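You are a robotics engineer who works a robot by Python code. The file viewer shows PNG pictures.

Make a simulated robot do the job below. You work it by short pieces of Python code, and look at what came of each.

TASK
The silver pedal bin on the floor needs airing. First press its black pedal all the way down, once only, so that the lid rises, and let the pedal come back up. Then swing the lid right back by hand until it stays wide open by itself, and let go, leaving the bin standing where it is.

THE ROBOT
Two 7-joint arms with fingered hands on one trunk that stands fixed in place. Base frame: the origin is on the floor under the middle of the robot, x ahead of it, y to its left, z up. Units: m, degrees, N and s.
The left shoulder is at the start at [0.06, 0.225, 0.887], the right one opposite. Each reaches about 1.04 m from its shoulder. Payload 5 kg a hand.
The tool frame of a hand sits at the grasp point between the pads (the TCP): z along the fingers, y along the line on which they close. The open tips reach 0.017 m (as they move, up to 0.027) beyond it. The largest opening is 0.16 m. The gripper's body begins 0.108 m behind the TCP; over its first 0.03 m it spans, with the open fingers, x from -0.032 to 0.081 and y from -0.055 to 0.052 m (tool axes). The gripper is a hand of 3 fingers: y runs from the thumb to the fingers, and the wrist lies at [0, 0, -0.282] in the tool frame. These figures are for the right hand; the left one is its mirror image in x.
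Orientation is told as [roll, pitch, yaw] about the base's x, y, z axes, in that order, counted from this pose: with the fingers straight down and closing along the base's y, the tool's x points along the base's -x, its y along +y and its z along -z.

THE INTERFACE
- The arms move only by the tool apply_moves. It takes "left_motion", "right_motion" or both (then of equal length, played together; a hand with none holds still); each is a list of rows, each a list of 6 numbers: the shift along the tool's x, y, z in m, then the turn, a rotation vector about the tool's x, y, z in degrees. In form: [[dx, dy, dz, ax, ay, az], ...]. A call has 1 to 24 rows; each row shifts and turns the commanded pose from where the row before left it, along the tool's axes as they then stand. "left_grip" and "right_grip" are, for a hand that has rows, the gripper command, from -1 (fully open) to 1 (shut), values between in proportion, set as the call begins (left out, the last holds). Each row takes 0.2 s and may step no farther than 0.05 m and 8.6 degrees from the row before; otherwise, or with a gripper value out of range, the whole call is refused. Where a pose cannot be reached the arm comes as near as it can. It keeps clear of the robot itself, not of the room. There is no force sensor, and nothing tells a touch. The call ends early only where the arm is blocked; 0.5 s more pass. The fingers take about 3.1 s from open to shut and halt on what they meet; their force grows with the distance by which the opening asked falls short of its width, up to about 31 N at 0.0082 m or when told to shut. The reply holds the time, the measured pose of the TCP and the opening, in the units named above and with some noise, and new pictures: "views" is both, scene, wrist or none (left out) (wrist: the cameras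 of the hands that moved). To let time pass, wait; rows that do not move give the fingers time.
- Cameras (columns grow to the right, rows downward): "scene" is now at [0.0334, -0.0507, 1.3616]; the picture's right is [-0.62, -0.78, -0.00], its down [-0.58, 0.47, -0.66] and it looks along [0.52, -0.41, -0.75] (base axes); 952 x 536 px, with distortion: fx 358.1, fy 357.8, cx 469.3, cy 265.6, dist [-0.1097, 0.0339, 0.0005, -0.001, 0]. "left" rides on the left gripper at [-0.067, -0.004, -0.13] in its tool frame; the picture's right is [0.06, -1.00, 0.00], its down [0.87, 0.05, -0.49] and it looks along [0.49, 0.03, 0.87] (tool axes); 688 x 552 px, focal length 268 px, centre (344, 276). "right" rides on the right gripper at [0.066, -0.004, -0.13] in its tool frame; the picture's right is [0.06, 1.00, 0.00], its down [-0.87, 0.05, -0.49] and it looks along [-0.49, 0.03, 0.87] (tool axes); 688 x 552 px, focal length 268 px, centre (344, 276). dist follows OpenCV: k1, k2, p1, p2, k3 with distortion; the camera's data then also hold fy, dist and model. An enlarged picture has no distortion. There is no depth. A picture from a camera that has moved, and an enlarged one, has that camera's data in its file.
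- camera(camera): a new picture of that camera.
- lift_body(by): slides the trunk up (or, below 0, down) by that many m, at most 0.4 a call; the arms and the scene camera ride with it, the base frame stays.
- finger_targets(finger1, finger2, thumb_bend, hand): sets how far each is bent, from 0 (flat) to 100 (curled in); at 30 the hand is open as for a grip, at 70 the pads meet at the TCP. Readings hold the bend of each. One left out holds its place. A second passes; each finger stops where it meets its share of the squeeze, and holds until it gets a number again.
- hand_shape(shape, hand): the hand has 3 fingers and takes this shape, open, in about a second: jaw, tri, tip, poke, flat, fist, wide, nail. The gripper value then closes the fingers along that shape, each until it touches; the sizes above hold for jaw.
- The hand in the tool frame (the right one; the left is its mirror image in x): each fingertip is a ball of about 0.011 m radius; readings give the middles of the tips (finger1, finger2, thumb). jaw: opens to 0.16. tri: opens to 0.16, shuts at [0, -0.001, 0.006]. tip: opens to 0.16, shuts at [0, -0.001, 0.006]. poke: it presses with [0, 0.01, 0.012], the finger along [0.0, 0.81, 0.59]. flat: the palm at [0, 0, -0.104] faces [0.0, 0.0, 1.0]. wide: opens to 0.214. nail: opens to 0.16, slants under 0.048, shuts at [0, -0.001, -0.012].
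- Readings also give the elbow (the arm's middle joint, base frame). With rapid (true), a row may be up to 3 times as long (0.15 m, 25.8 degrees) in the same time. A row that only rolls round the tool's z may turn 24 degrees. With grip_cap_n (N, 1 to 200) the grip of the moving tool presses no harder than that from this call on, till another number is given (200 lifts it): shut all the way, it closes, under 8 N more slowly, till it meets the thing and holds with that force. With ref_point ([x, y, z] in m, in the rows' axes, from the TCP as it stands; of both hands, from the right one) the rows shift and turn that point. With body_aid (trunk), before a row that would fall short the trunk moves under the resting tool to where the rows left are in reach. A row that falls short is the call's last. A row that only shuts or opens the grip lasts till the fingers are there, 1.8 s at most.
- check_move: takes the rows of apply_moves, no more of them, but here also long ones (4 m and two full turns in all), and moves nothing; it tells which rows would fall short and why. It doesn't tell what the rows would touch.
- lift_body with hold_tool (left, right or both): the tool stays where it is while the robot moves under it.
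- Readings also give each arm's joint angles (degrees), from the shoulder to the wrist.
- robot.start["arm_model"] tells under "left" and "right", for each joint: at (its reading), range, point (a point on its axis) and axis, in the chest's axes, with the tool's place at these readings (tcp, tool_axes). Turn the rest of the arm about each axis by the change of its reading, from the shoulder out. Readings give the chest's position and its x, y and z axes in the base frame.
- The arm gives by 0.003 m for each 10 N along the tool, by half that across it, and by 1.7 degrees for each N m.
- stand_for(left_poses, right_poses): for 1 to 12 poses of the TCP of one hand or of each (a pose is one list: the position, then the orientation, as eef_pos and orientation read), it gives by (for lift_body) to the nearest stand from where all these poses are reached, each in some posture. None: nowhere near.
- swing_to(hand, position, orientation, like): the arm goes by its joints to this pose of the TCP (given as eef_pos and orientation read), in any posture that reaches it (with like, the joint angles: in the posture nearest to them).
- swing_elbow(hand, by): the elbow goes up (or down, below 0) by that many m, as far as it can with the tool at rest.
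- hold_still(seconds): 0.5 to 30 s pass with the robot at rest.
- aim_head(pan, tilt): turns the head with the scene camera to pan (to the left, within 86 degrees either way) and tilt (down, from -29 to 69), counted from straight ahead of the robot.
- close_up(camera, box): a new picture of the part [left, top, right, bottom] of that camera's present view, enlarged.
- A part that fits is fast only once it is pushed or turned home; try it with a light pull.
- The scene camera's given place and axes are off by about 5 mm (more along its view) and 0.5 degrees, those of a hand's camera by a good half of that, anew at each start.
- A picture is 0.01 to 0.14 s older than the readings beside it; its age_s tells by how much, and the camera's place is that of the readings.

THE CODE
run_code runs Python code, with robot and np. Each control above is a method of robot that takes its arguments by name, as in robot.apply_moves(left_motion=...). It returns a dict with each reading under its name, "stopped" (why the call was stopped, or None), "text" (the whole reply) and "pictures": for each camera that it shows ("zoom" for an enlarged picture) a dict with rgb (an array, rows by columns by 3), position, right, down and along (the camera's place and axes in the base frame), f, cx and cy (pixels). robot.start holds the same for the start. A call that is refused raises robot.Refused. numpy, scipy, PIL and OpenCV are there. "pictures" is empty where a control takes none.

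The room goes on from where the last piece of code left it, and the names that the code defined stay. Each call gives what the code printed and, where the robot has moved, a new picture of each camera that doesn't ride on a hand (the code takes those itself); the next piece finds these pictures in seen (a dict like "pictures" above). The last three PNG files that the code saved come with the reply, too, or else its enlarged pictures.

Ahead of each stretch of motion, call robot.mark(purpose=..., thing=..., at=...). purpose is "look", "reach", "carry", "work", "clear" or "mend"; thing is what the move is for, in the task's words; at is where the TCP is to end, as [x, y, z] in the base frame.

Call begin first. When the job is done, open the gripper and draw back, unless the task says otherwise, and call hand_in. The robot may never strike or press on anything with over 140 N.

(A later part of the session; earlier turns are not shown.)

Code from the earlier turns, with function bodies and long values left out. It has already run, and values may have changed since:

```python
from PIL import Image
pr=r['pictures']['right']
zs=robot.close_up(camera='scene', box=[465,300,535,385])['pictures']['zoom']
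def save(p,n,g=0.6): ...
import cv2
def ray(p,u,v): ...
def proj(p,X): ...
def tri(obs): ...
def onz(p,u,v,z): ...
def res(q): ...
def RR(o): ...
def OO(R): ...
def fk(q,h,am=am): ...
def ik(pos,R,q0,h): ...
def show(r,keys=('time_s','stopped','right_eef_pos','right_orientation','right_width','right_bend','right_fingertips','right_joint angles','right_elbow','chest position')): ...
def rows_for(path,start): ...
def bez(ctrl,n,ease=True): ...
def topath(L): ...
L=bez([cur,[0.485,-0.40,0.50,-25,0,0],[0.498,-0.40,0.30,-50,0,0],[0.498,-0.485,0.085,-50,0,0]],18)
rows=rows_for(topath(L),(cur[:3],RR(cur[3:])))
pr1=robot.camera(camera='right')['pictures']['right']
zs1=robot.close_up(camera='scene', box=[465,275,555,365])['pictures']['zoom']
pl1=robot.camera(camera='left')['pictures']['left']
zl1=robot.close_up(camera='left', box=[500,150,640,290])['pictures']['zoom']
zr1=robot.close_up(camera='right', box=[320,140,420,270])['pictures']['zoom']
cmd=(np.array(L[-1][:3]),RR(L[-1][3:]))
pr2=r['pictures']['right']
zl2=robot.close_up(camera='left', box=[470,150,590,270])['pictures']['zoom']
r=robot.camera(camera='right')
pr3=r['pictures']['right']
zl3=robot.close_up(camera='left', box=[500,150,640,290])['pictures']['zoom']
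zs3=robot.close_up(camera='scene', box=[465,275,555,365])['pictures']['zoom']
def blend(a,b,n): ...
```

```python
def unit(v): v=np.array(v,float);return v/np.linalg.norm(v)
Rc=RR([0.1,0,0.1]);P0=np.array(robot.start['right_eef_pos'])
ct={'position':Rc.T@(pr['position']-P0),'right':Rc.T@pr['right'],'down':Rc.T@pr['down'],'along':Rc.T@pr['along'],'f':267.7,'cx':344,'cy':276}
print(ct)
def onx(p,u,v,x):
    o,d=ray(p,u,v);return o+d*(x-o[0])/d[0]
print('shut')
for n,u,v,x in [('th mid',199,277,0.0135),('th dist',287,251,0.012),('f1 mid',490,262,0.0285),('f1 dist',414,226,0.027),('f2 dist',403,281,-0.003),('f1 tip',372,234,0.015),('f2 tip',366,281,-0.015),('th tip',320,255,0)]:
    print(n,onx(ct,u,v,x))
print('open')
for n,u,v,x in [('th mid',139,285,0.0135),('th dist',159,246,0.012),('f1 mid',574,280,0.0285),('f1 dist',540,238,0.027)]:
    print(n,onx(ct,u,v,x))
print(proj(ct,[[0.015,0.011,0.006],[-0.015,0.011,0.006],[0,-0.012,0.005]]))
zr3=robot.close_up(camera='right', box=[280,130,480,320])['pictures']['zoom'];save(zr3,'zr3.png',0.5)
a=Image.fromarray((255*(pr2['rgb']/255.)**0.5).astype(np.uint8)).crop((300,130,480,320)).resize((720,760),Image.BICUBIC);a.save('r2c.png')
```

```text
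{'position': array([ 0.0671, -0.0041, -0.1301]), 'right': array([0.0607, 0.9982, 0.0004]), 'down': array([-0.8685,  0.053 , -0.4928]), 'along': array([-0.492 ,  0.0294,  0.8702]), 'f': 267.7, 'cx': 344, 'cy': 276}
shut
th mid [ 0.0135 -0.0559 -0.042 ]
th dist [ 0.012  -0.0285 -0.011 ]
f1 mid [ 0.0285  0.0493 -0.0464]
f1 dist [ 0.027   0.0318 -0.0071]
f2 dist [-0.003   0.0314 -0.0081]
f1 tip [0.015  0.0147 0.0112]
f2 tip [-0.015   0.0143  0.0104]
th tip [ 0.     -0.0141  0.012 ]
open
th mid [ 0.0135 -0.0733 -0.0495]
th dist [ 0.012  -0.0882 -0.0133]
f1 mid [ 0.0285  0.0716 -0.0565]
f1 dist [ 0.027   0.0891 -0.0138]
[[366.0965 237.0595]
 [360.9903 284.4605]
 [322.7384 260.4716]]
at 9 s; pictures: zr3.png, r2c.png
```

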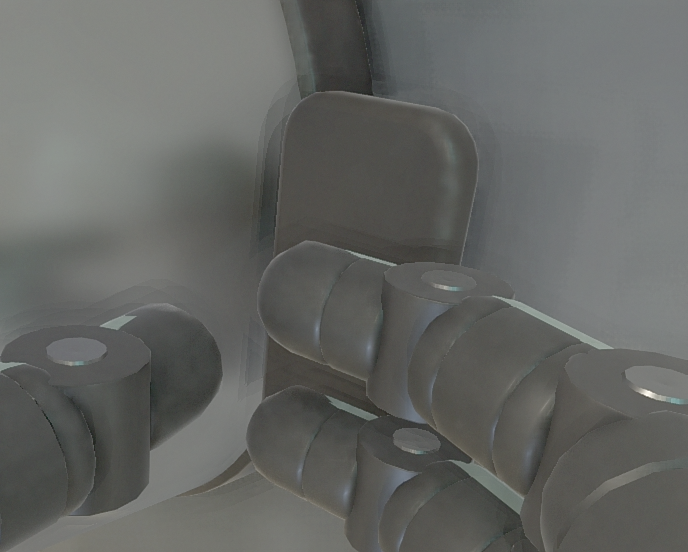

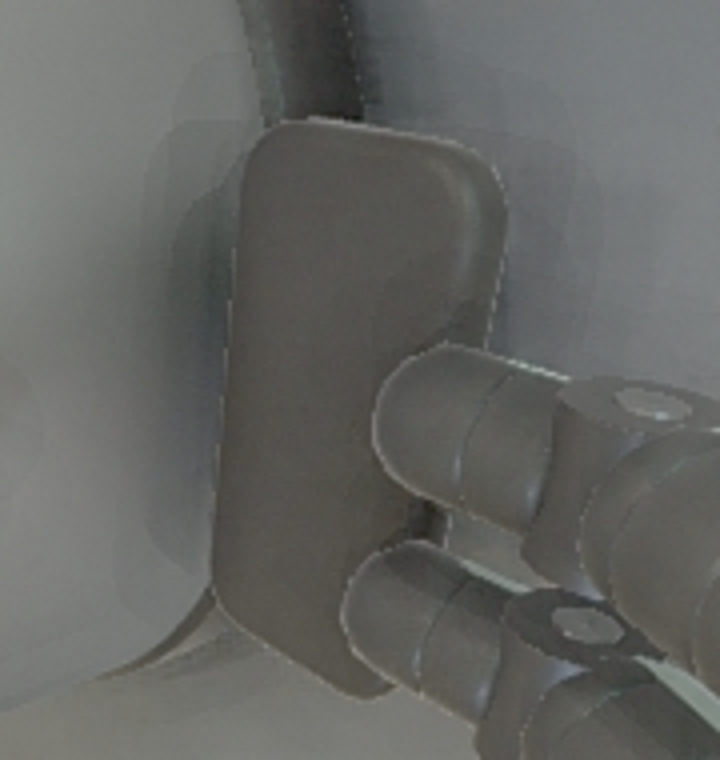

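```python
def yz_line(p,uvs):
    D=[];
    for u,v in uvs:
        o,d=ray(p,u,v);D.append(unit(d[1:]))
    print('  spread',[round(np.degrees(np.arctan2(d[0],-d[1])),2) for d in D])
    return o[1:],unit(np.mean(D,0))
def isect(Ls):
    A=np.zeros((2,2));b=np.zeros(2)
    for o,d in Ls: M=np.eye(2)-np.outer(d,d);A+=M;b+=M@o
    X=np.linalg.solve(A,b);return X,[round(float(d[0]*(X-o)[1]-d[1]*(X-o)[0]),4) for o,d in Ls]
c=lambda u,v:(300+u/4-0.375,130+v/4-0.375)
inn=[yz_line(zr1,[(283,95),(282,110)]),yz_line(pr2,[c(240,180),c(213,580)]),yz_line(zl1,[(189,150),(158,262)])]
print('inner',isect(inn),isect(inn[:2]))
out=[yz_line(zr1,[(384,95),(369,225)]),yz_line(pr2,[c(506,230),c(488,345)]),yz_line(zl1,[(102,148),(77,265)])]
print('outer low',isect(out),isect(out[:2]))
out2=[out[0],yz_line(pr2,[c(474,240),c(464,300)]),yz_line(zl1,[(109,150),(86,258)])]
print('outer top',isect(out2),isect(out2[:2]))
for z in (0.035,0.04,0.045): print(z,onz(pr2,*c(380,128),z),onz(pr2,*c(290,657),z),onz(zr1,335,62,z),onz(zl1,140,127,z),onz(zl1,115,281,z))
# base ring on the floor
for uv in [(325,43),(352,60),(375,92),(387,125),(391,155)]: X=onz(pr2,*uv,0);print('ring',X,np.linalg.norm(X[:2]-[0.4984,-0.6497]))
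for uv in [(300,43),(325,62),(348,97),(360,130),(365,155)]:
    print('wall', [np.linalg.norm(onz(pr2,*uv,z)[:2]-[0.4984,-0.6497]).round(4) for z in (0.015,0.02,0.025,0.03)])
# tab
print('tab out',isect([yz_line(zr1,[(407,275),(379,470)]),yz_line(zl1,[(660,347),(590,488)]),yz_line(zs1,[(336,23),(405,88)])]))
for z in (0.352,0.357,0.362): print(z,onz(zr1,350,223,z),onz(zr1,330,494,z),onz(zr1,395,360,z),onz(zr1,319,340,z))
```

```text
spread [np.float64(2.71), np.float64(2.71)]
  spread [np.float64(-46.7), np.float64(-46.38)]
  spread [np.float64(-33.46), np.float64(-33.44)]
inner (array([-0.524 ,  0.0442]), [-0.0007, -0.0018, 0.0023]) (array([-0.5233,  0.0425]), [0.0, 0.0])
  spread [np.float64(7.37), np.float64(7.39)]
  spread [np.float64(-33.27), np.float64(-33.02)]
  spread [np.float64(-30.15), np.float64(-30.24)]
outer low (array([-0.474,  0.041]), [-0.0001, -0.0017, 0.0018]) (array([-0.4736,  0.0387]), [0.0, -0.0])
  spread [np.float64(-34.7), np.float64(-34.64)]
  spread [np.float64(-30.45), np.float64(-30.55)]
outer top (array([-0.4749,  0.0473]), [-0.0002, -0.0017, 0.0019]) (array([-0.4744,  0.045 ]), [0.0, -0.0])
0.035 [ 0.4515 -0.5019  0.035 ] [ 0.5503 -0.5062  0.035 ] [ 0.4513 -0.4989  0.035 ] [ 0.5469 -0.4992  0.035 ] [ 0.4487 -0.5078  0.035 ]
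0.04 [ 0.4509 -0.4977  0.04  ] [ 0.5461 -0.5019  0.04  ] [ 0.4509 -0.4994  0.04  ] [ 0.5479 -0.4962  0.04  ] [ 0.4505 -0.5047  0.04  ]
0.045 [ 0.4503 -0.4935  0.045 ] [ 0.5418 -0.4975  0.045 ] [ 0.4505 -0.4998  0.045 ] [ 0.549  -0.4931  0.045 ] [ 0.4523 -0.5015  0.045 ]
ring [ 0.3745 -0.6246  0.    ] 0.1264429691491871
ring [ 0.3892 -0.5883  0.    ] 0.1252899149608302
ring [ 0.4109 -0.5596  0.    ] 0.12560915088751132
ring [ 0.432  -0.5436  0.    ] 0.12518865449262076
ring [ 0.4518 -0.5358  0.    ] 0.12302994498839813
wall [np.float64(0.1236), np.float64(0.1226), np.float64(0.1222), np.float64(0.1224)]
wall [np.float64(0.1167), np.float64(0.1184), np.float64(0.1204), np.float64(0.1229)]
wall [np.float64(0.1133), np.float64(0.1169), np.float64(0.1208), np.float64(0.1248)]
wall [np.float64(0.1117), np.float64(0.1163), np.float64(0.121), np.float64(0.1257)]
wall [np.float64(0.1105), np.float64(0.1155), np.float64(0.1205), np.float64(0.1255)]
  spread [np.float64(9.55), np.float64(9.48)]
  spread [np.float64(-49.9), np.float64(-50.02)]
  spread [np.float64(-29.41), np.float64(-29.39)]
tab out (array([-0.5043,  0.3598]), [0.0002, 0.0003, -0.0004])
0.352 [ 0.4614 -0.5189  0.352 ] [ 0.5355 -0.5161  0.352 ] [ 0.4957 -0.5031  0.352 ] [ 0.4916 -0.5236  0.352 ]
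0.357 [ 0.4604 -0.5194  0.357 ] [ 0.5332 -0.5167  0.357 ] [ 0.4941 -0.5039  0.357 ] [ 0.49   -0.5241  0.357 ]
0.362 [ 0.4594 -0.52    0.362 ] [ 0.5309 -0.5173  0.362 ] [ 0.4925 -0.5048  0.362 ] [ 0.4885 -0.5246  0.362 ]
at 9 s; pictures: none, as the robot has not moved
```

```python
def go(L,grip=None,views='wrist',**kw):
    global cmd
    path=topath(L);rows=rows_for(path,cmd)
    a=dict(right_motion=rows,views=views,**kw)
    if grip is not None:a['right_grip']=grip
    r=robot.apply_moves(**a);cmd=path[-1];show(r);return r
robot.mark(purpose='work',thing='black pedal',at=[0.498,-0.495,0.04])
r=go([[0.498,-0.490,0.080,-48,0,0],[0.498,-0.494,0.074,-46,0,0],[0.498,-0.495,0.068,-45,0,0],[0.498,-0.495,0.063,-45,0,0],[0.498,-0.495,0.059,-45,0,0],[0.498,-0.495,0.055,-45,0,0]])
def look(tag):
    a=robot.close_up(camera='right', box=[250,110,500,330])['pictures']['zoom'];save(a,'A.png',0.5)
    b=robot.close_up(camera='left', box=[460,140,688,330])['pictures']['zoom'];save(b,'B.png',0.6)
    c_=robot.close_up(camera='scene', box=[440,160,640,360])['pictures']['zoom'];save(c_,'C.png',0.6)
    S[tag]=(a,b,c_)
S={}
look('p1')
```

```text
time_s 10.4
stopped None
right_eef_pos [0.5005, -0.4939, 0.0599]
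right_orientation [-44.8, 0.0, -0.1]
right_width 0.0
right_bend [73.0, 73.0, 72.0]
right_fingertips [[0.0156, 0.0012, 0.0044], [-0.0151, 0.001, 0.0046], [-0.001, -0.0063, 0.0032]]
right_joint angles [14.1, 90.7, -14.9, 82.9, -116.2, 57.2, -18.8]
right_elbow [0.4452, -0.3118, 0.6082]
chest position [-0.0006, 0.0002, 0.6863]
at 10 s; pictures: scene, A.png, B.png, C.png
```

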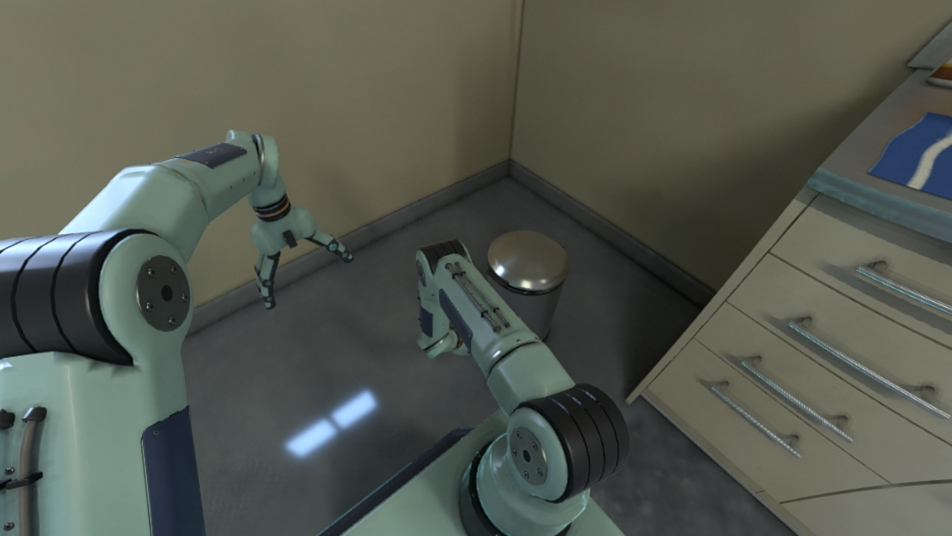

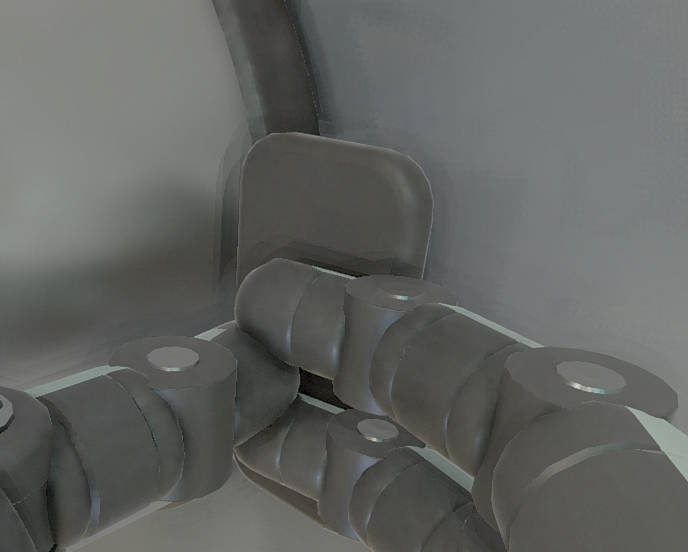

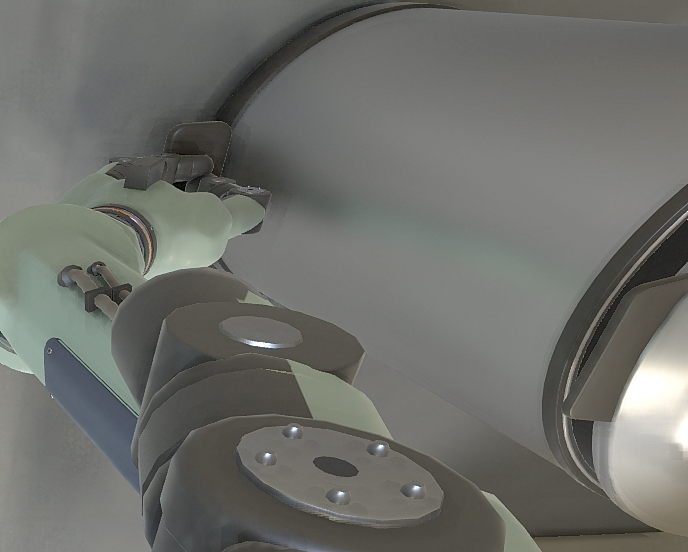

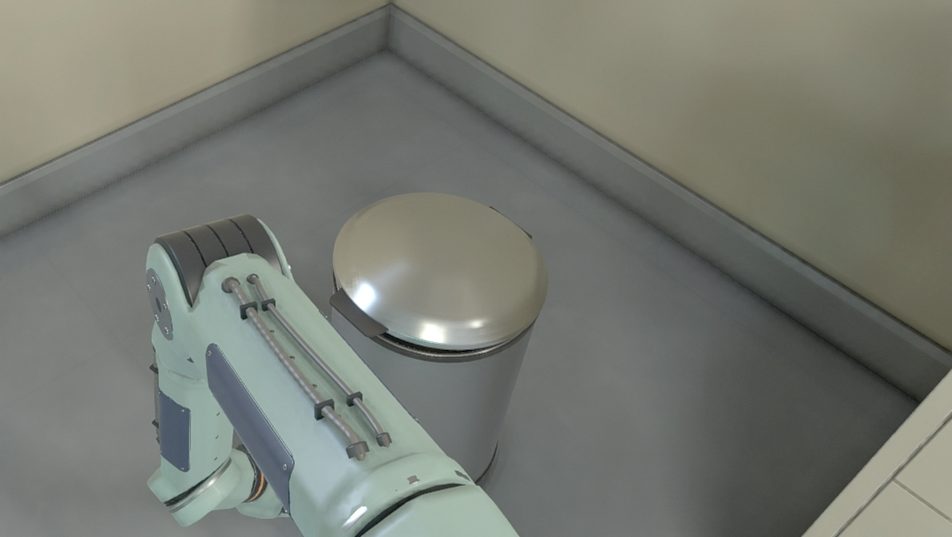

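```python
r=go([[0.498,-0.494,z,-45,0,0] for z in (0.052,0.049,0.046,0.043,0.040)])
look('p2')
```

```text
time_s 12.0
stopped None
right_eef_pos [0.5009, -0.4928, 0.0443]
right_orientation [-44.8, 0.0, -0.2]
right_width 0.0
right_bend [73.0, 73.0, 72.0]
right_fingertips [[0.0156, 0.0012, 0.0044], [-0.0151, 0.001, 0.0046], [-0.001, -0.0063, 0.0032]]
right_joint angles [14.7, 92.7, -15.0, 80.3, -115.7, 56.9, -19.3]
right_elbow [0.444, -0.3109, 0.5958]
chest position [-0.0005, 0.0002, 0.686]
at 12 s; pictures: scene, A.png, B.png, C.png
```

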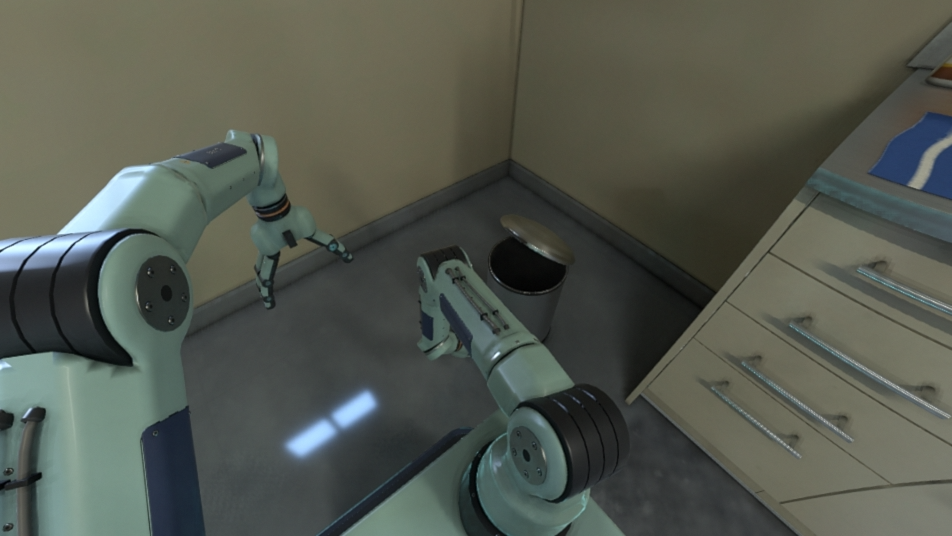

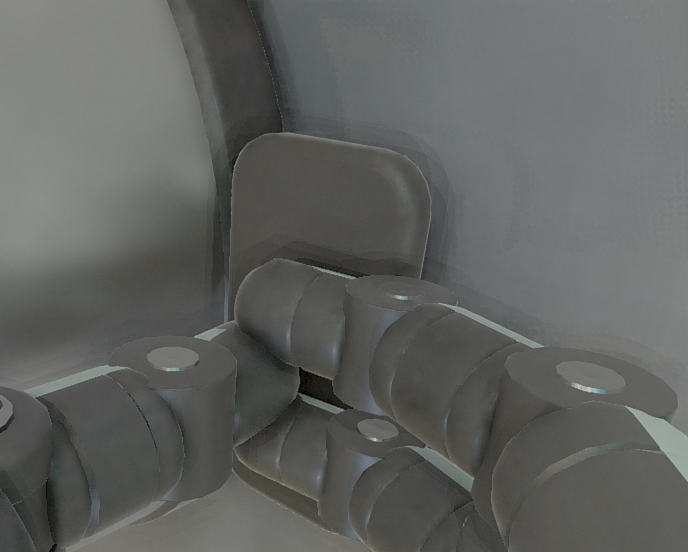

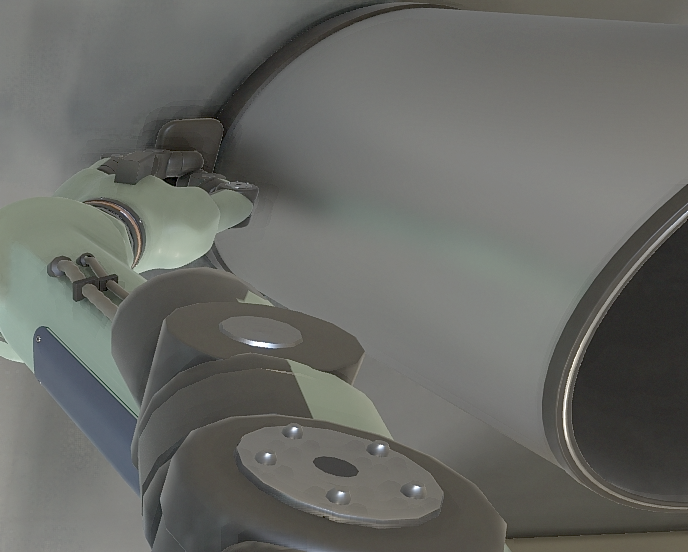

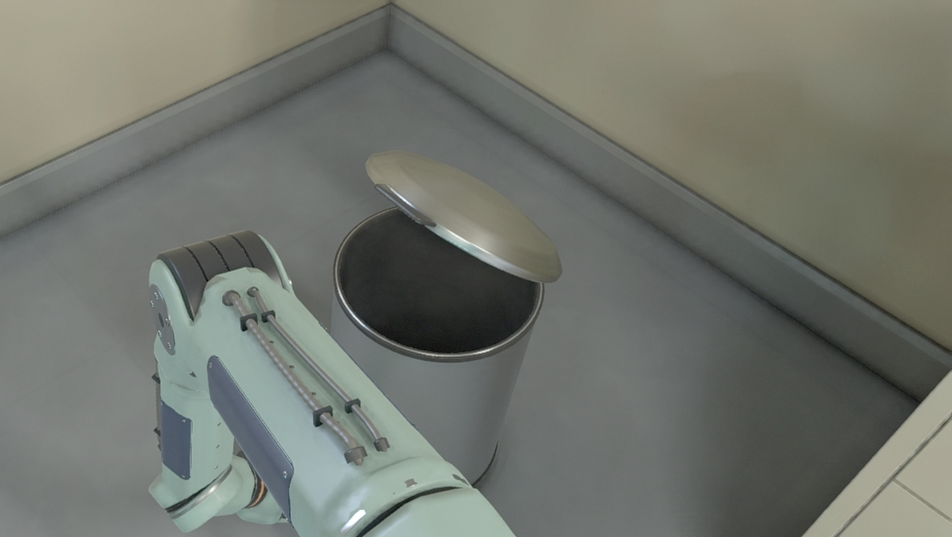

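```python
r=go([[0.498,-0.494,z,-45,0,0] for z in (0.037,0.034,0.031,0.029)])
look('p3')
```

```text
time_s 13.4
stopped None
right_eef_pos [0.5001, -0.4931, 0.033]
right_orientation [-44.8, 0.0, -0.1]
right_width 0.0
right_bend [73.0, 73.0, 72.0]
right_fingertips [[0.0156, 0.0012, 0.0044], [-0.0151, 0.001, 0.0046], [-0.001, -0.0063, 0.0032]]
right_joint angles [15.2, 94.5, -15.1, 78.0, -115.3, 56.8, -19.9]
right_elbow [0.442, -0.3066, 0.5857]
chest position [-0.0005, 0.0001, 0.686]
at 14 s; pictures: scene, A.png, B.png, C.png
```

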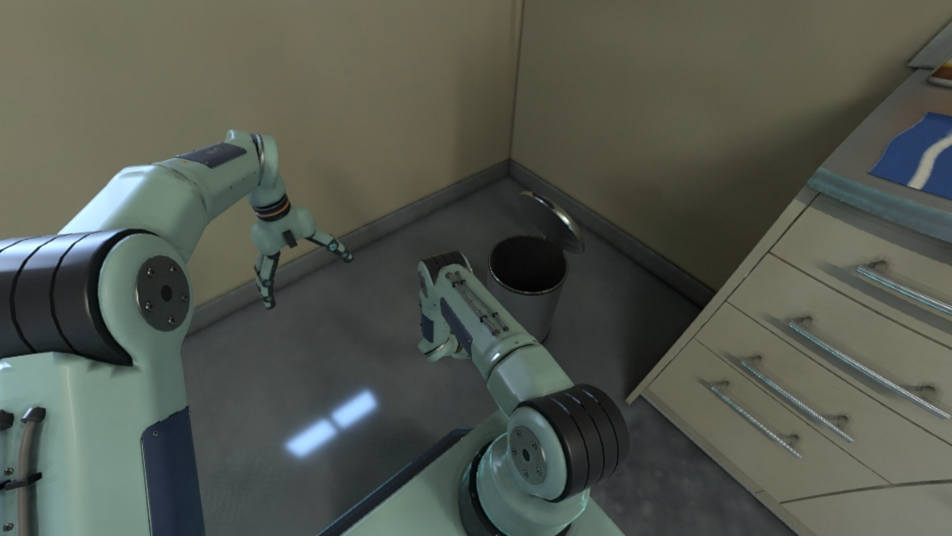

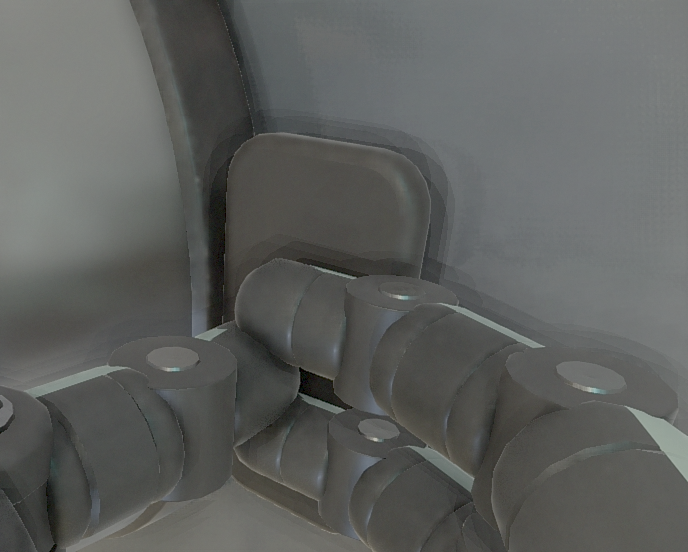

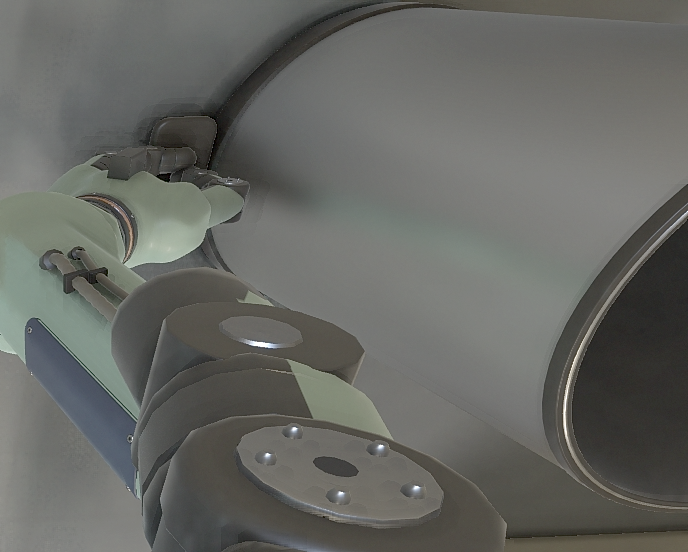

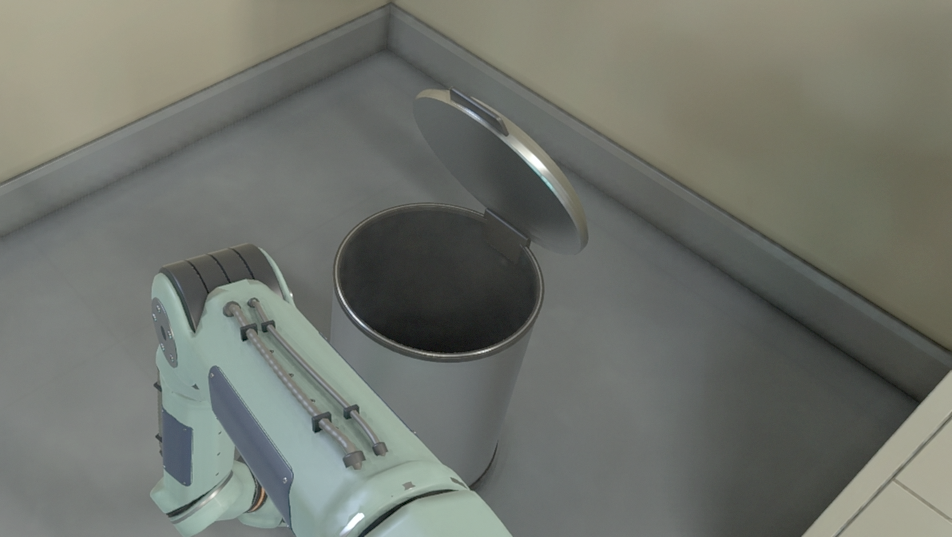

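```python
zt3=robot.close_up(camera='scene', box=[505,180,595,270])['pictures']['zoom'];save(zt3,'t3.png',0.6)
r=go([[0.498,-0.494,z,-45,0,0] for z in (0.027,0.0255,0.024)])
zt4=robot.close_up(camera='scene', box=[505,180,595,270])['pictures']['zoom'];save(zt4,'t4.png',0.6)
a=robot.close_up(camera='right', box=[250,110,500,330])['pictures']['zoom'];save(a,'A.png',0.5)
```

```text
time_s 14.3
stopped None
right_eef_pos [0.5009, -0.4937, 0.0301]
right_orientation [-44.8, 0.1, 0.0]
right_width 0.0
right_bend [73.0, 73.0, 72.0]
right_fingertips [[0.0156, 0.0012, 0.0044], [-0.0151, 0.001, 0.0046], [-0.001, -0.0063, 0.0032]]
right_joint angles [15.3, 95.0, -15.2, 77.2, -115.2, 56.7, -20.1]
right_elbow [0.4409, -0.3097, 0.5784]
chest position [-0.0007, 0.0003, 0.6863]
at 14 s; pictures: scene, t3.png, t4.png, A.png
```

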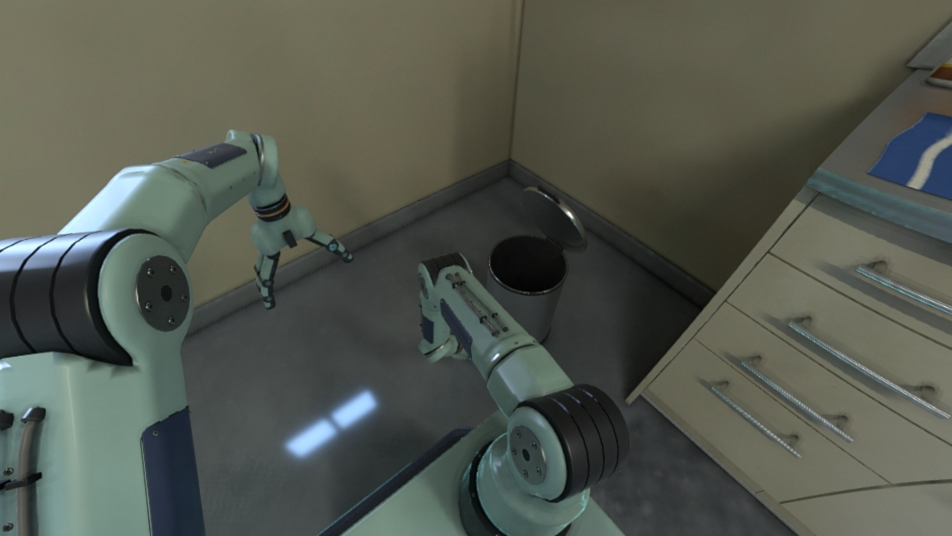

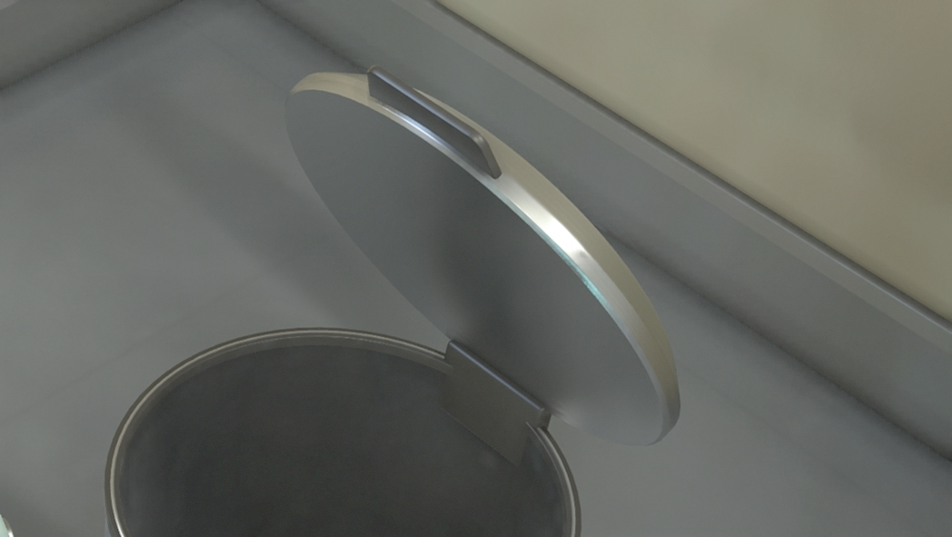

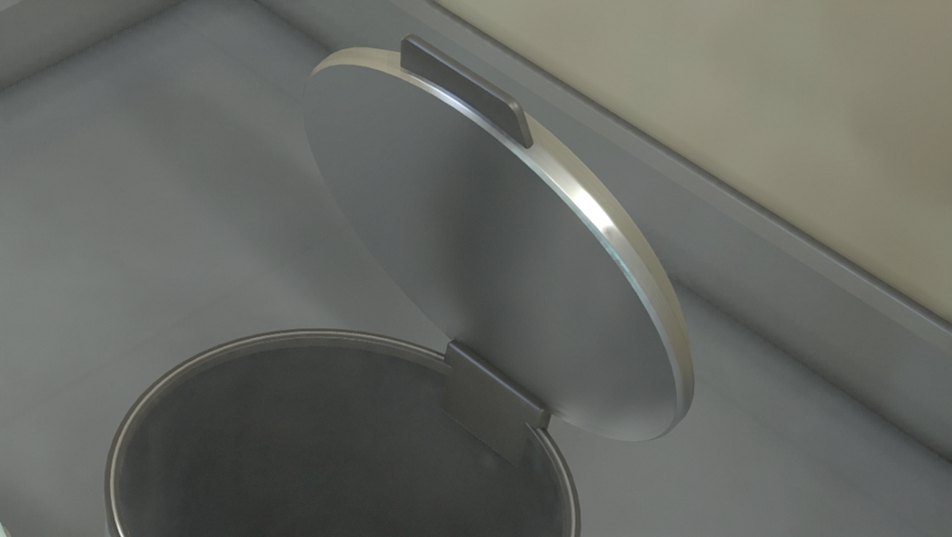

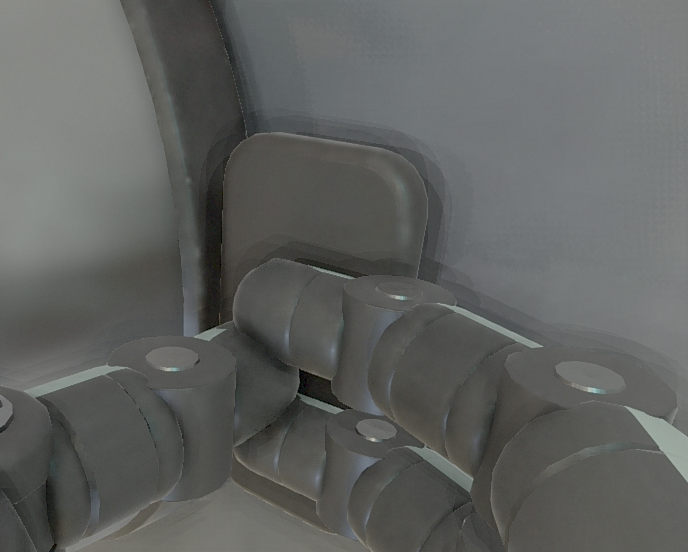

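```python
r=go([[0.498,-0.494,z,-45,0,0] for z in (0.0225,0.0215)],views='none')
zt5=robot.close_up(camera='scene', box=[505,180,595,270])['pictures']['zoom'];blend(zt4,zt5,'bl.png')
XM=0.4985
print('closed tab',onx(zs1,370,55,XM), onx(zs1,331,8,XM+0.036),onx(zs1,413,92,XM-0.036))
print('t3',onx(zt3,371,64,XM+0.036),onx(zt3,485,137,XM-0.036))
print('t4',onx(zt4,407,34,XM+0.036),onx(zt4,517,102,XM-0.036))
print('hinge block',onx(zt4,452,340,XM+0.036),onx(zt4,545,408,XM-0.036))
a,b,c_=S['p2'];print('p2',onx(c_,376,184,XM+0.036),onx(c_,421,221,XM-0.036))
```

```text
time_s 15.0
stopped None
right_eef_pos [0.5003, -0.4932, 0.0291]
right_orientation [-44.7, -0.1, -0.1]
right_width 0.0
right_bend [74.0, 74.0, 72.0]
right_fingertips [[0.0143, 0.0008, 0.0042], [-0.0149, 0.0003, 0.004], [-0.001, -0.0063, 0.0032]]
right_joint angles [15.4, 95.1, -15.1, 77.1, -115.1, 56.6, -20.2]
right_elbow [0.4409, -0.3097, 0.5784]
chest position [-0.0009, 0.0005, 0.6863]
closed tab [ 0.4985 -0.508   0.3523] [ 0.5345 -0.5134  0.3508] [ 0.4625 -0.5034  0.3627]
t3 [ 0.5345 -0.6662  0.5915] [ 0.4625 -0.6614  0.597 ]
t4 [ 0.5345 -0.688   0.5986] [ 0.4625 -0.6789  0.6077]
hinge block [ 0.5345 -0.7744  0.3566] [ 0.4625 -0.7677  0.3642]
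p2 [ 0.5345 -0.5711  0.5113] [ 0.4625 -0.5651  0.5166]
at 15 s; pictures: scene, bl.png
```

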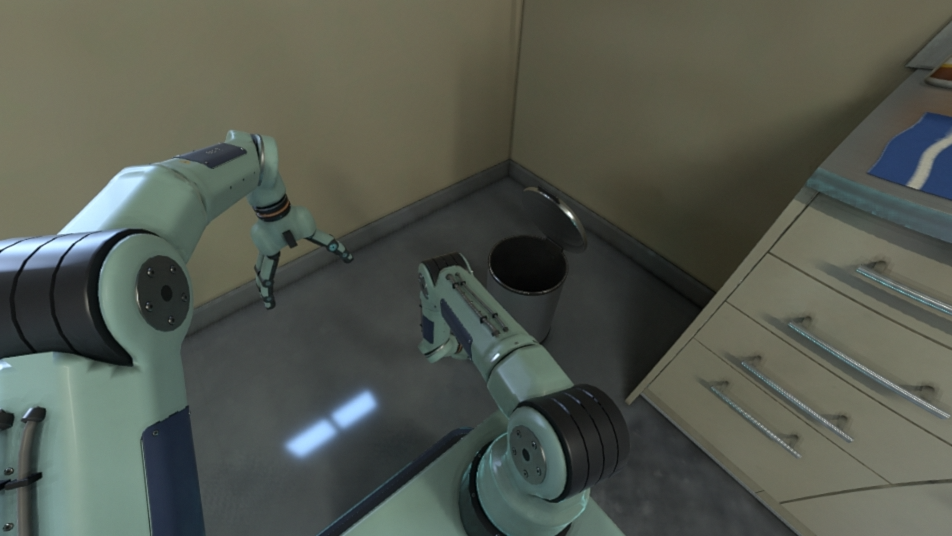

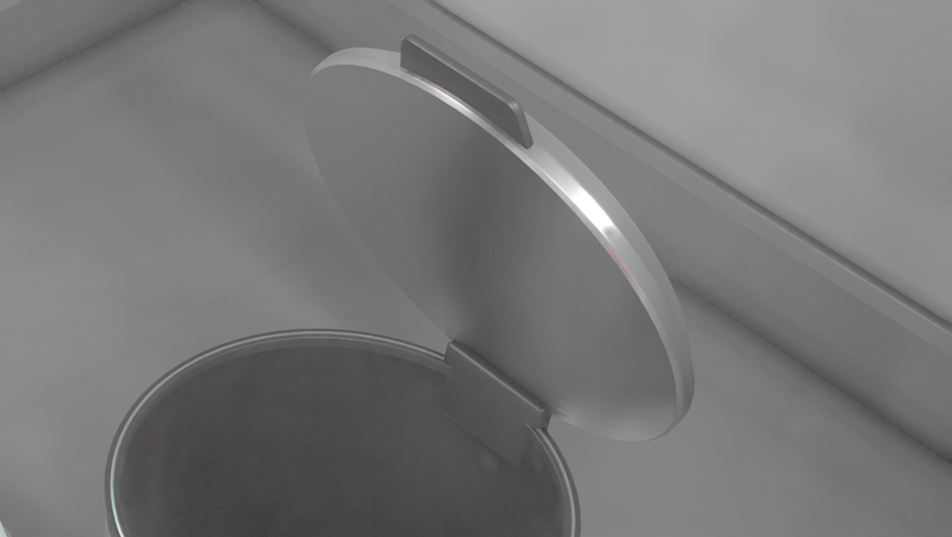

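```python
robot.mark(purpose='clear',thing='black pedal',at=[0.498,-0.478,0.10])
r=go([[0.498,y,z,-45,0,0] for y,z in [(-0.494,0.027),(-0.494,0.034),(-0.494,0.042),(-0.494,0.050),(-0.494,0.058),(-0.493,0.067),(-0.490,0.078),(-0.485,0.089),(-0.478,0.10)]],views='both')
save(r['pictures']['right'],'A.png',0.6);Image.fromarray(r['pictures']['scene']['rgb']).save('s_rel.png')
cur=np.r_[cmd[0],OO(cmd[1])]
L=bez([cur,[0.498,-0.43,0.17,-55,0,0],[0.4985,-0.41,0.35,-85,0,0],[0.4985,-0.475,0.357,-87,0,0]],13)
print(np.array(L))
print(robot.check_move(right_motion=rows_for(topath(L),cmd))['text'])
```

```text
time_s 17.2
stopped None
right_eef_pos [0.5001, -0.4781, 0.0994]
right_orientation [-44.9, 0.0, -0.1]
right_width 0.0
right_bend [73.0, 73.0, 73.0]
right_fingertips [[0.0146, 0.0022, 0.0045], [-0.0151, 0.0017, 0.0046], [-0.0002, -0.0051, 0.0017]]
right_joint angles [10.6, 85.6, -14.6, 90.4, -115.9, 58.5, -17.2]
right_elbow [0.4566, -0.3032, 0.6516]
chest position [-0.0001, -0.0003, 0.6854]
[[  0.498   -0.4707   0.1118 -46.7245   0.       0.    ]
 [  0.498   -0.4628   0.1276 -49.1023   0.       0.    ]
 [  0.498   -0.455    0.1471 -52.1008   0.       0.    ]
 [  0.4981  -0.4479   0.1696 -55.64     0.       0.    ]
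 [  0.4981  -0.4418   0.1944 -59.6045   0.       0.    ]
 [  0.4982  -0.4372   0.2207 -63.8529   0.       0.    ]
 [  0.4982  -0.4344   0.2474 -68.2268   0.       0.    ]
 [  0.4983  -0.4337   0.2736 -72.5588   0.       0.    ]
 [  0.4984  -0.4356   0.2983 -76.6791   0.       0.    ]
 [  0.4984  -0.4402   0.3203 -80.4173   0.       0.    ]
 [  0.4985  -0.4482   0.3387 -83.587    0.       0.    ]
 [  0.4985  -0.4603   0.3517 -85.9162   0.       0.    ]
 [  0.4985  -0.475    0.357  -87.       0.       0.    ]]
every row is in reach
right fingertips at the last pose, as now bent (base frame): [[0.484, -0.478, 0.356], [0.514, -0.478, 0.356], [0.499, -0.476, 0.363]]
at 17 s; pictures: scene, A.png, s_rel.png
```

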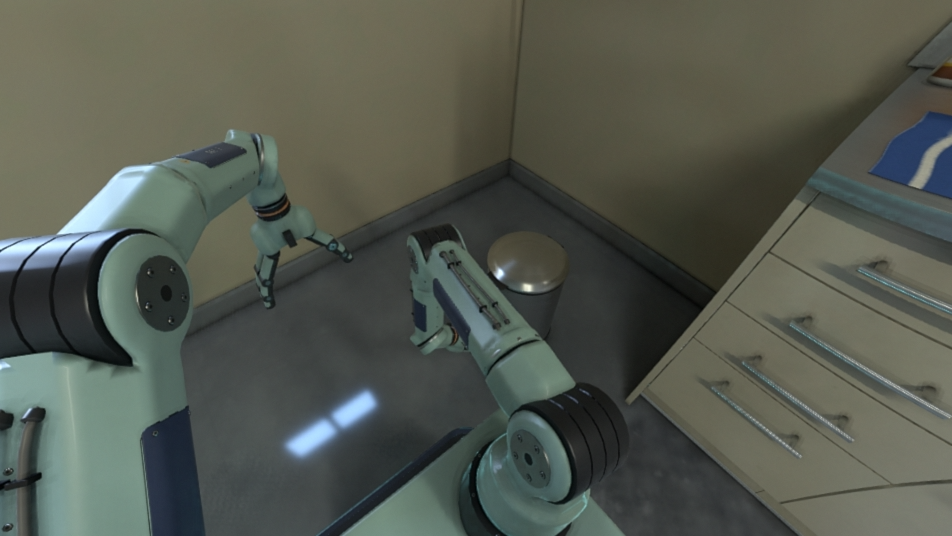

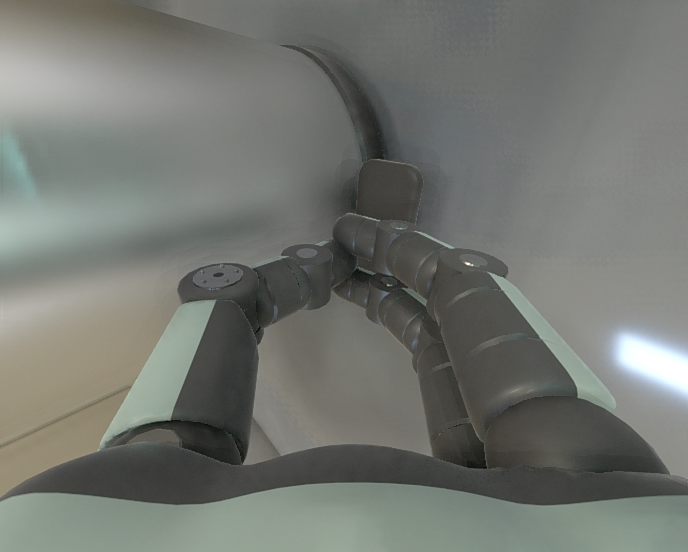

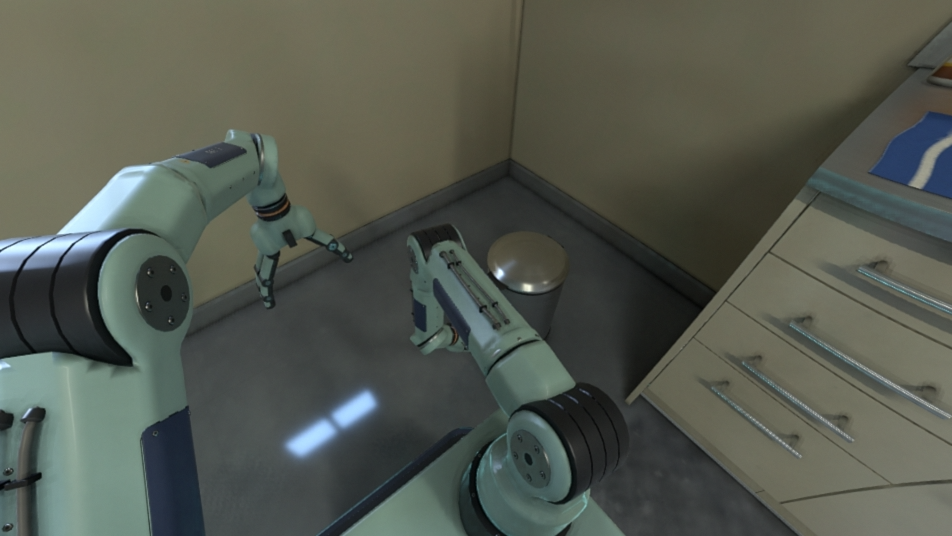

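```python
robot.mark(purpose='reach',thing='lid',at=[0.4985,-0.504,0.357])
r=go(L,grip=0.68)
pr4=r['pictures']['right'];save(pr4,'A.png',0.6)
zr4=robot.close_up(camera='right', box=[260,150,440,330])['pictures']['zoom'];save(zr4,'B.png',0.55)
zl4=robot.close_up(camera='left', box=[540,190,688,330])['pictures']['zoom'];save(zl4,'C.png',0.6)
```

```text
time_s 20.4
stopped None
right_eef_pos [0.4989, -0.473, 0.3572]
right_orientation [-87.3, 0.0, 0.0]
right_width 0.0245
right_bend [64.0, 64.0, 64.0]
right_fingertips [[0.0144, 0.0225, 0.0061], [-0.0155, 0.023, 0.0058], [0.0005, -0.0242, 0.0044]]
right_joint angles [-15.3, 84.6, -28.8, 101.1, -107.2, 93.8, -29.1]
right_elbow [0.4555, -0.1441, 0.722]
chest position [-0.0012, -0.0006, 0.6866]
at 20 s; pictures: scene, A.png, B.png, C.png
```

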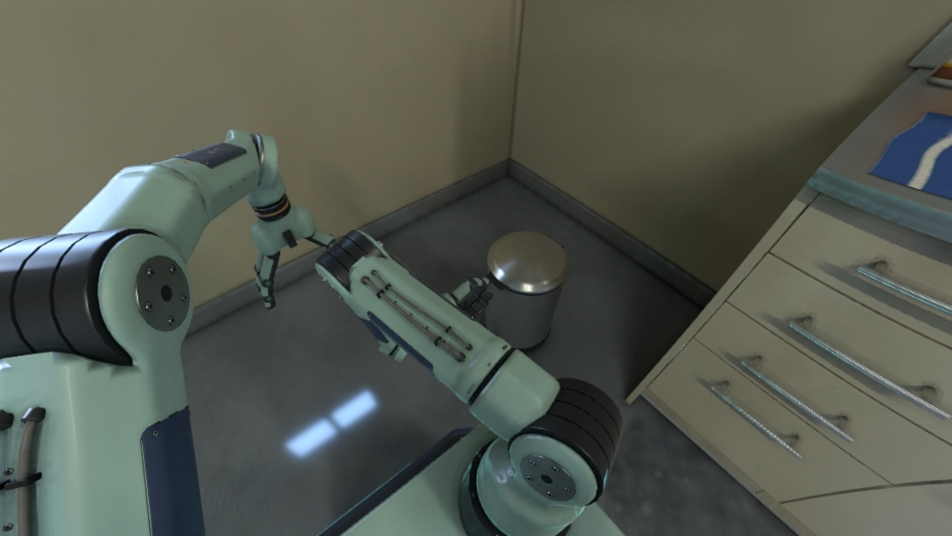

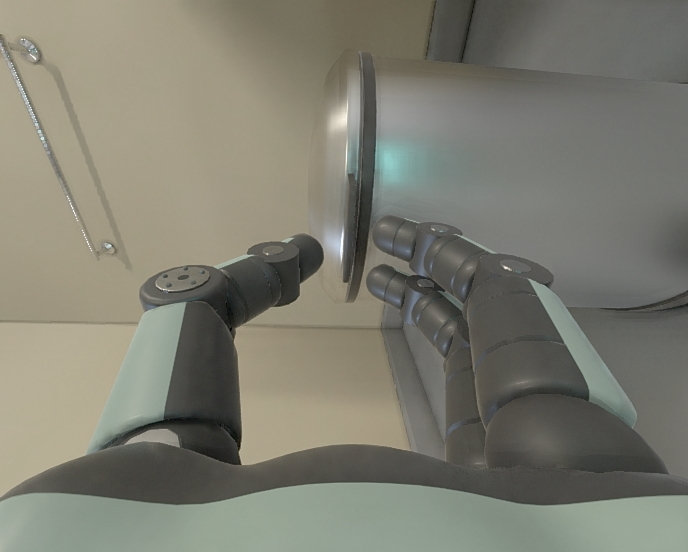

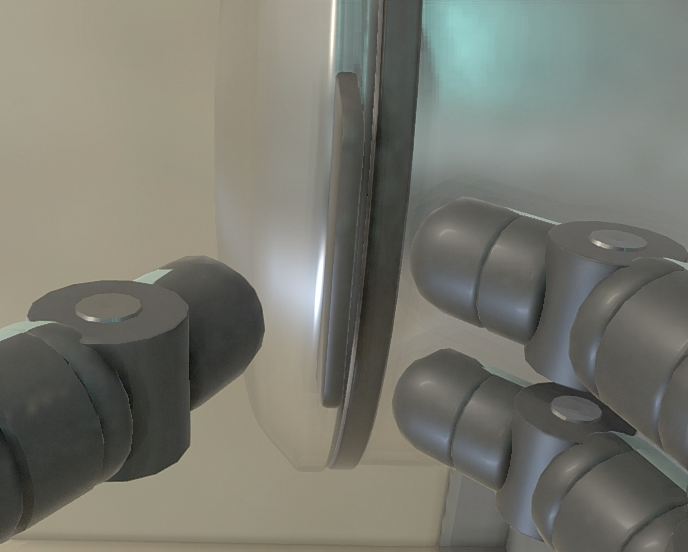

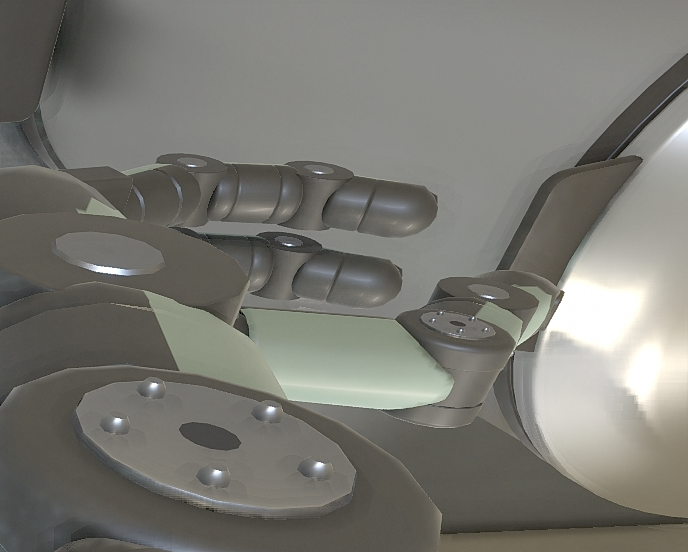

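```python
def ony(p,u,v,y):
    o,d=ray(p,u,v);return o+d*(y-o[1])/d[1]
for n,u,v,y in [('top edge',338,150,-0.505),('top edge',323,390,-0.505),('low edge',360,150,-0.505),('low edge',339,390,-0.505),('root -x top',337,73,-0.531),('root -x low',357,73,-0.531),('+x end',330,408,-0.506),('ring top',366,250,-0.525),('ring low',405,250,-0.525),('skirt top',326,250,-0.525)]:
    print(n,ony(zr4,u,v,y))
print('root -x',tri([(zr4,338,73),(zr1,310,215)]))
print('root +x',tri([(zl4,640,158),(zr1,285,499),(zs,398,61)]))
print('f1 tip',onx(zr4,463,252,0.4989-0.0144),'th',onx(zr4,213,310,0.4989))
H=np.array([-0.773,0.354])
def arc(th,lag,Rr,off):
    t=np.radians(th);u=np.array([np.cos(t),np.sin(t)]);n=np.array([-np.sin(t),np.cos(t)])
    mid=H+Rr*u+off*n          # middle between the tip balls
    roll=-90+th-lag;R=RR([roll,0,0])
    tcp=np.r_[0.4985,mid]-R@np.array([0,-0.0005,0.0055])
    return np.r_[tcp,roll,0,0]
ths=np.arange(0,116,5.)
La=[arc(t,np.interp(t,[0,40,115],[-3,10,35]),np.interp(t,[0,15,115],[0.263,0.260,0.255]),0.003) for t in ths]
print(np.c_[ths,np.array(La)])
print(robot.check_move(right_motion=rows_for(topath(La),cmd))['text'])
```

```text
top edge [ 0.4722 -0.505   0.3564]
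top edge [ 0.5268 -0.505   0.3561]
low edge [ 0.4719 -0.505   0.3521]
low edge [ 0.5267 -0.505   0.3524]
root -x top [ 0.4618 -0.531   0.3558]
root -x low [ 0.4616 -0.531   0.3514]
+x end [ 0.5322 -0.506   0.3541]
ring top [ 0.4999 -0.525   0.3466]
ring low [ 0.4995 -0.525   0.3374]
skirt top [ 0.5003 -0.525   0.3561]
root -x (array([ 0.4605, -0.5291,  0.3555]), array([0.0011, 0.0011]))
root +x (array([ 0.5363, -0.531 ,  0.3581]), array([0.0029, 0.0023, 0.0014]))
f1 tip [ 0.4845 -0.484   0.3337] th [ 0.4989 -0.4858  0.3797]
[[  0.       0.4985  -0.5045   0.3568 -87.       0.       0.    ]
 [  5.       0.4985  -0.5067   0.3799 -83.625    0.       0.    ]
 [ 10.       0.4985  -0.511    0.4027 -80.25     0.       0.    ]
 [ 15.       0.4985  -0.5172   0.425  -76.875    0.       0.    ]
 [ 20.       0.4985  -0.5245   0.4467 -73.5      0.       0.    ]
 [ 25.       0.4985  -0.5337   0.4678 -70.125    0.       0.    ]
 [ 30.       0.4985  -0.5447   0.4879 -66.75     0.       0.    ]
 [ 35.       0.4985  -0.5574   0.507  -63.375    0.       0.    ]
 [ 40.       0.4985  -0.5717   0.5249 -60.       0.       0.    ]
 [ 45.       0.4985  -0.5875   0.5415 -56.6667   0.       0.    ]
 [ 50.       0.4985  -0.6046   0.5566 -53.3333   0.       0.    ]
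 [ 55.       0.4985  -0.6229   0.5702 -50.       0.       0.    ]
 [ 60.       0.4985  -0.6424   0.5821 -46.6667   0.       0.    ]
 [ 65.       0.4985  -0.6628   0.5923 -43.3333   0.       0.    ]
 [ 70.       0.4985  -0.6839   0.6007 -40.       0.       0.    ]
 [ 75.       0.4985  -0.7057   0.6071 -36.6667   0.       0.    ]
 [ 80.       0.4985  -0.7279   0.6117 -33.3333   0.       0.    ]
 [ 85.       0.4985  -0.7505   0.6143 -30.       0.       0.    ]
 [ 90.       0.4985  -0.7731   0.6149 -26.6667   0.       0.    ]
 [ 95.       0.4985  -0.7957   0.6136 -23.3333   0.       0.    ]
 [100.       0.4985  -0.818    0.6103 -20.       0.       0.    ]
 [105.       0.4985  -0.84     0.6051 -16.6667   0.       0.    ]
 [110.       0.4985  -0.8614   0.5981 -13.3333   0.       0.    ]
 [115.       0.4985  -0.882    0.5892 -10.       0.       0.    ]]
right hand would fall short: row 24 (row 24: joint 7 at its end (1 is at the shoulder); short by 0.01 m and 2.0 degrees; the last pose is in reach with the trunk moved by 0.05 m; with body_aid the robot looks for a place from which the rows are in reach)
right fingertips at the last pose, as now bent (base frame): [[0.484, -0.859, 0.581], [0.514, -0.859, 0.581], [0.499, -0.905, 0.59]]
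at 20 s; pictures: scene
```

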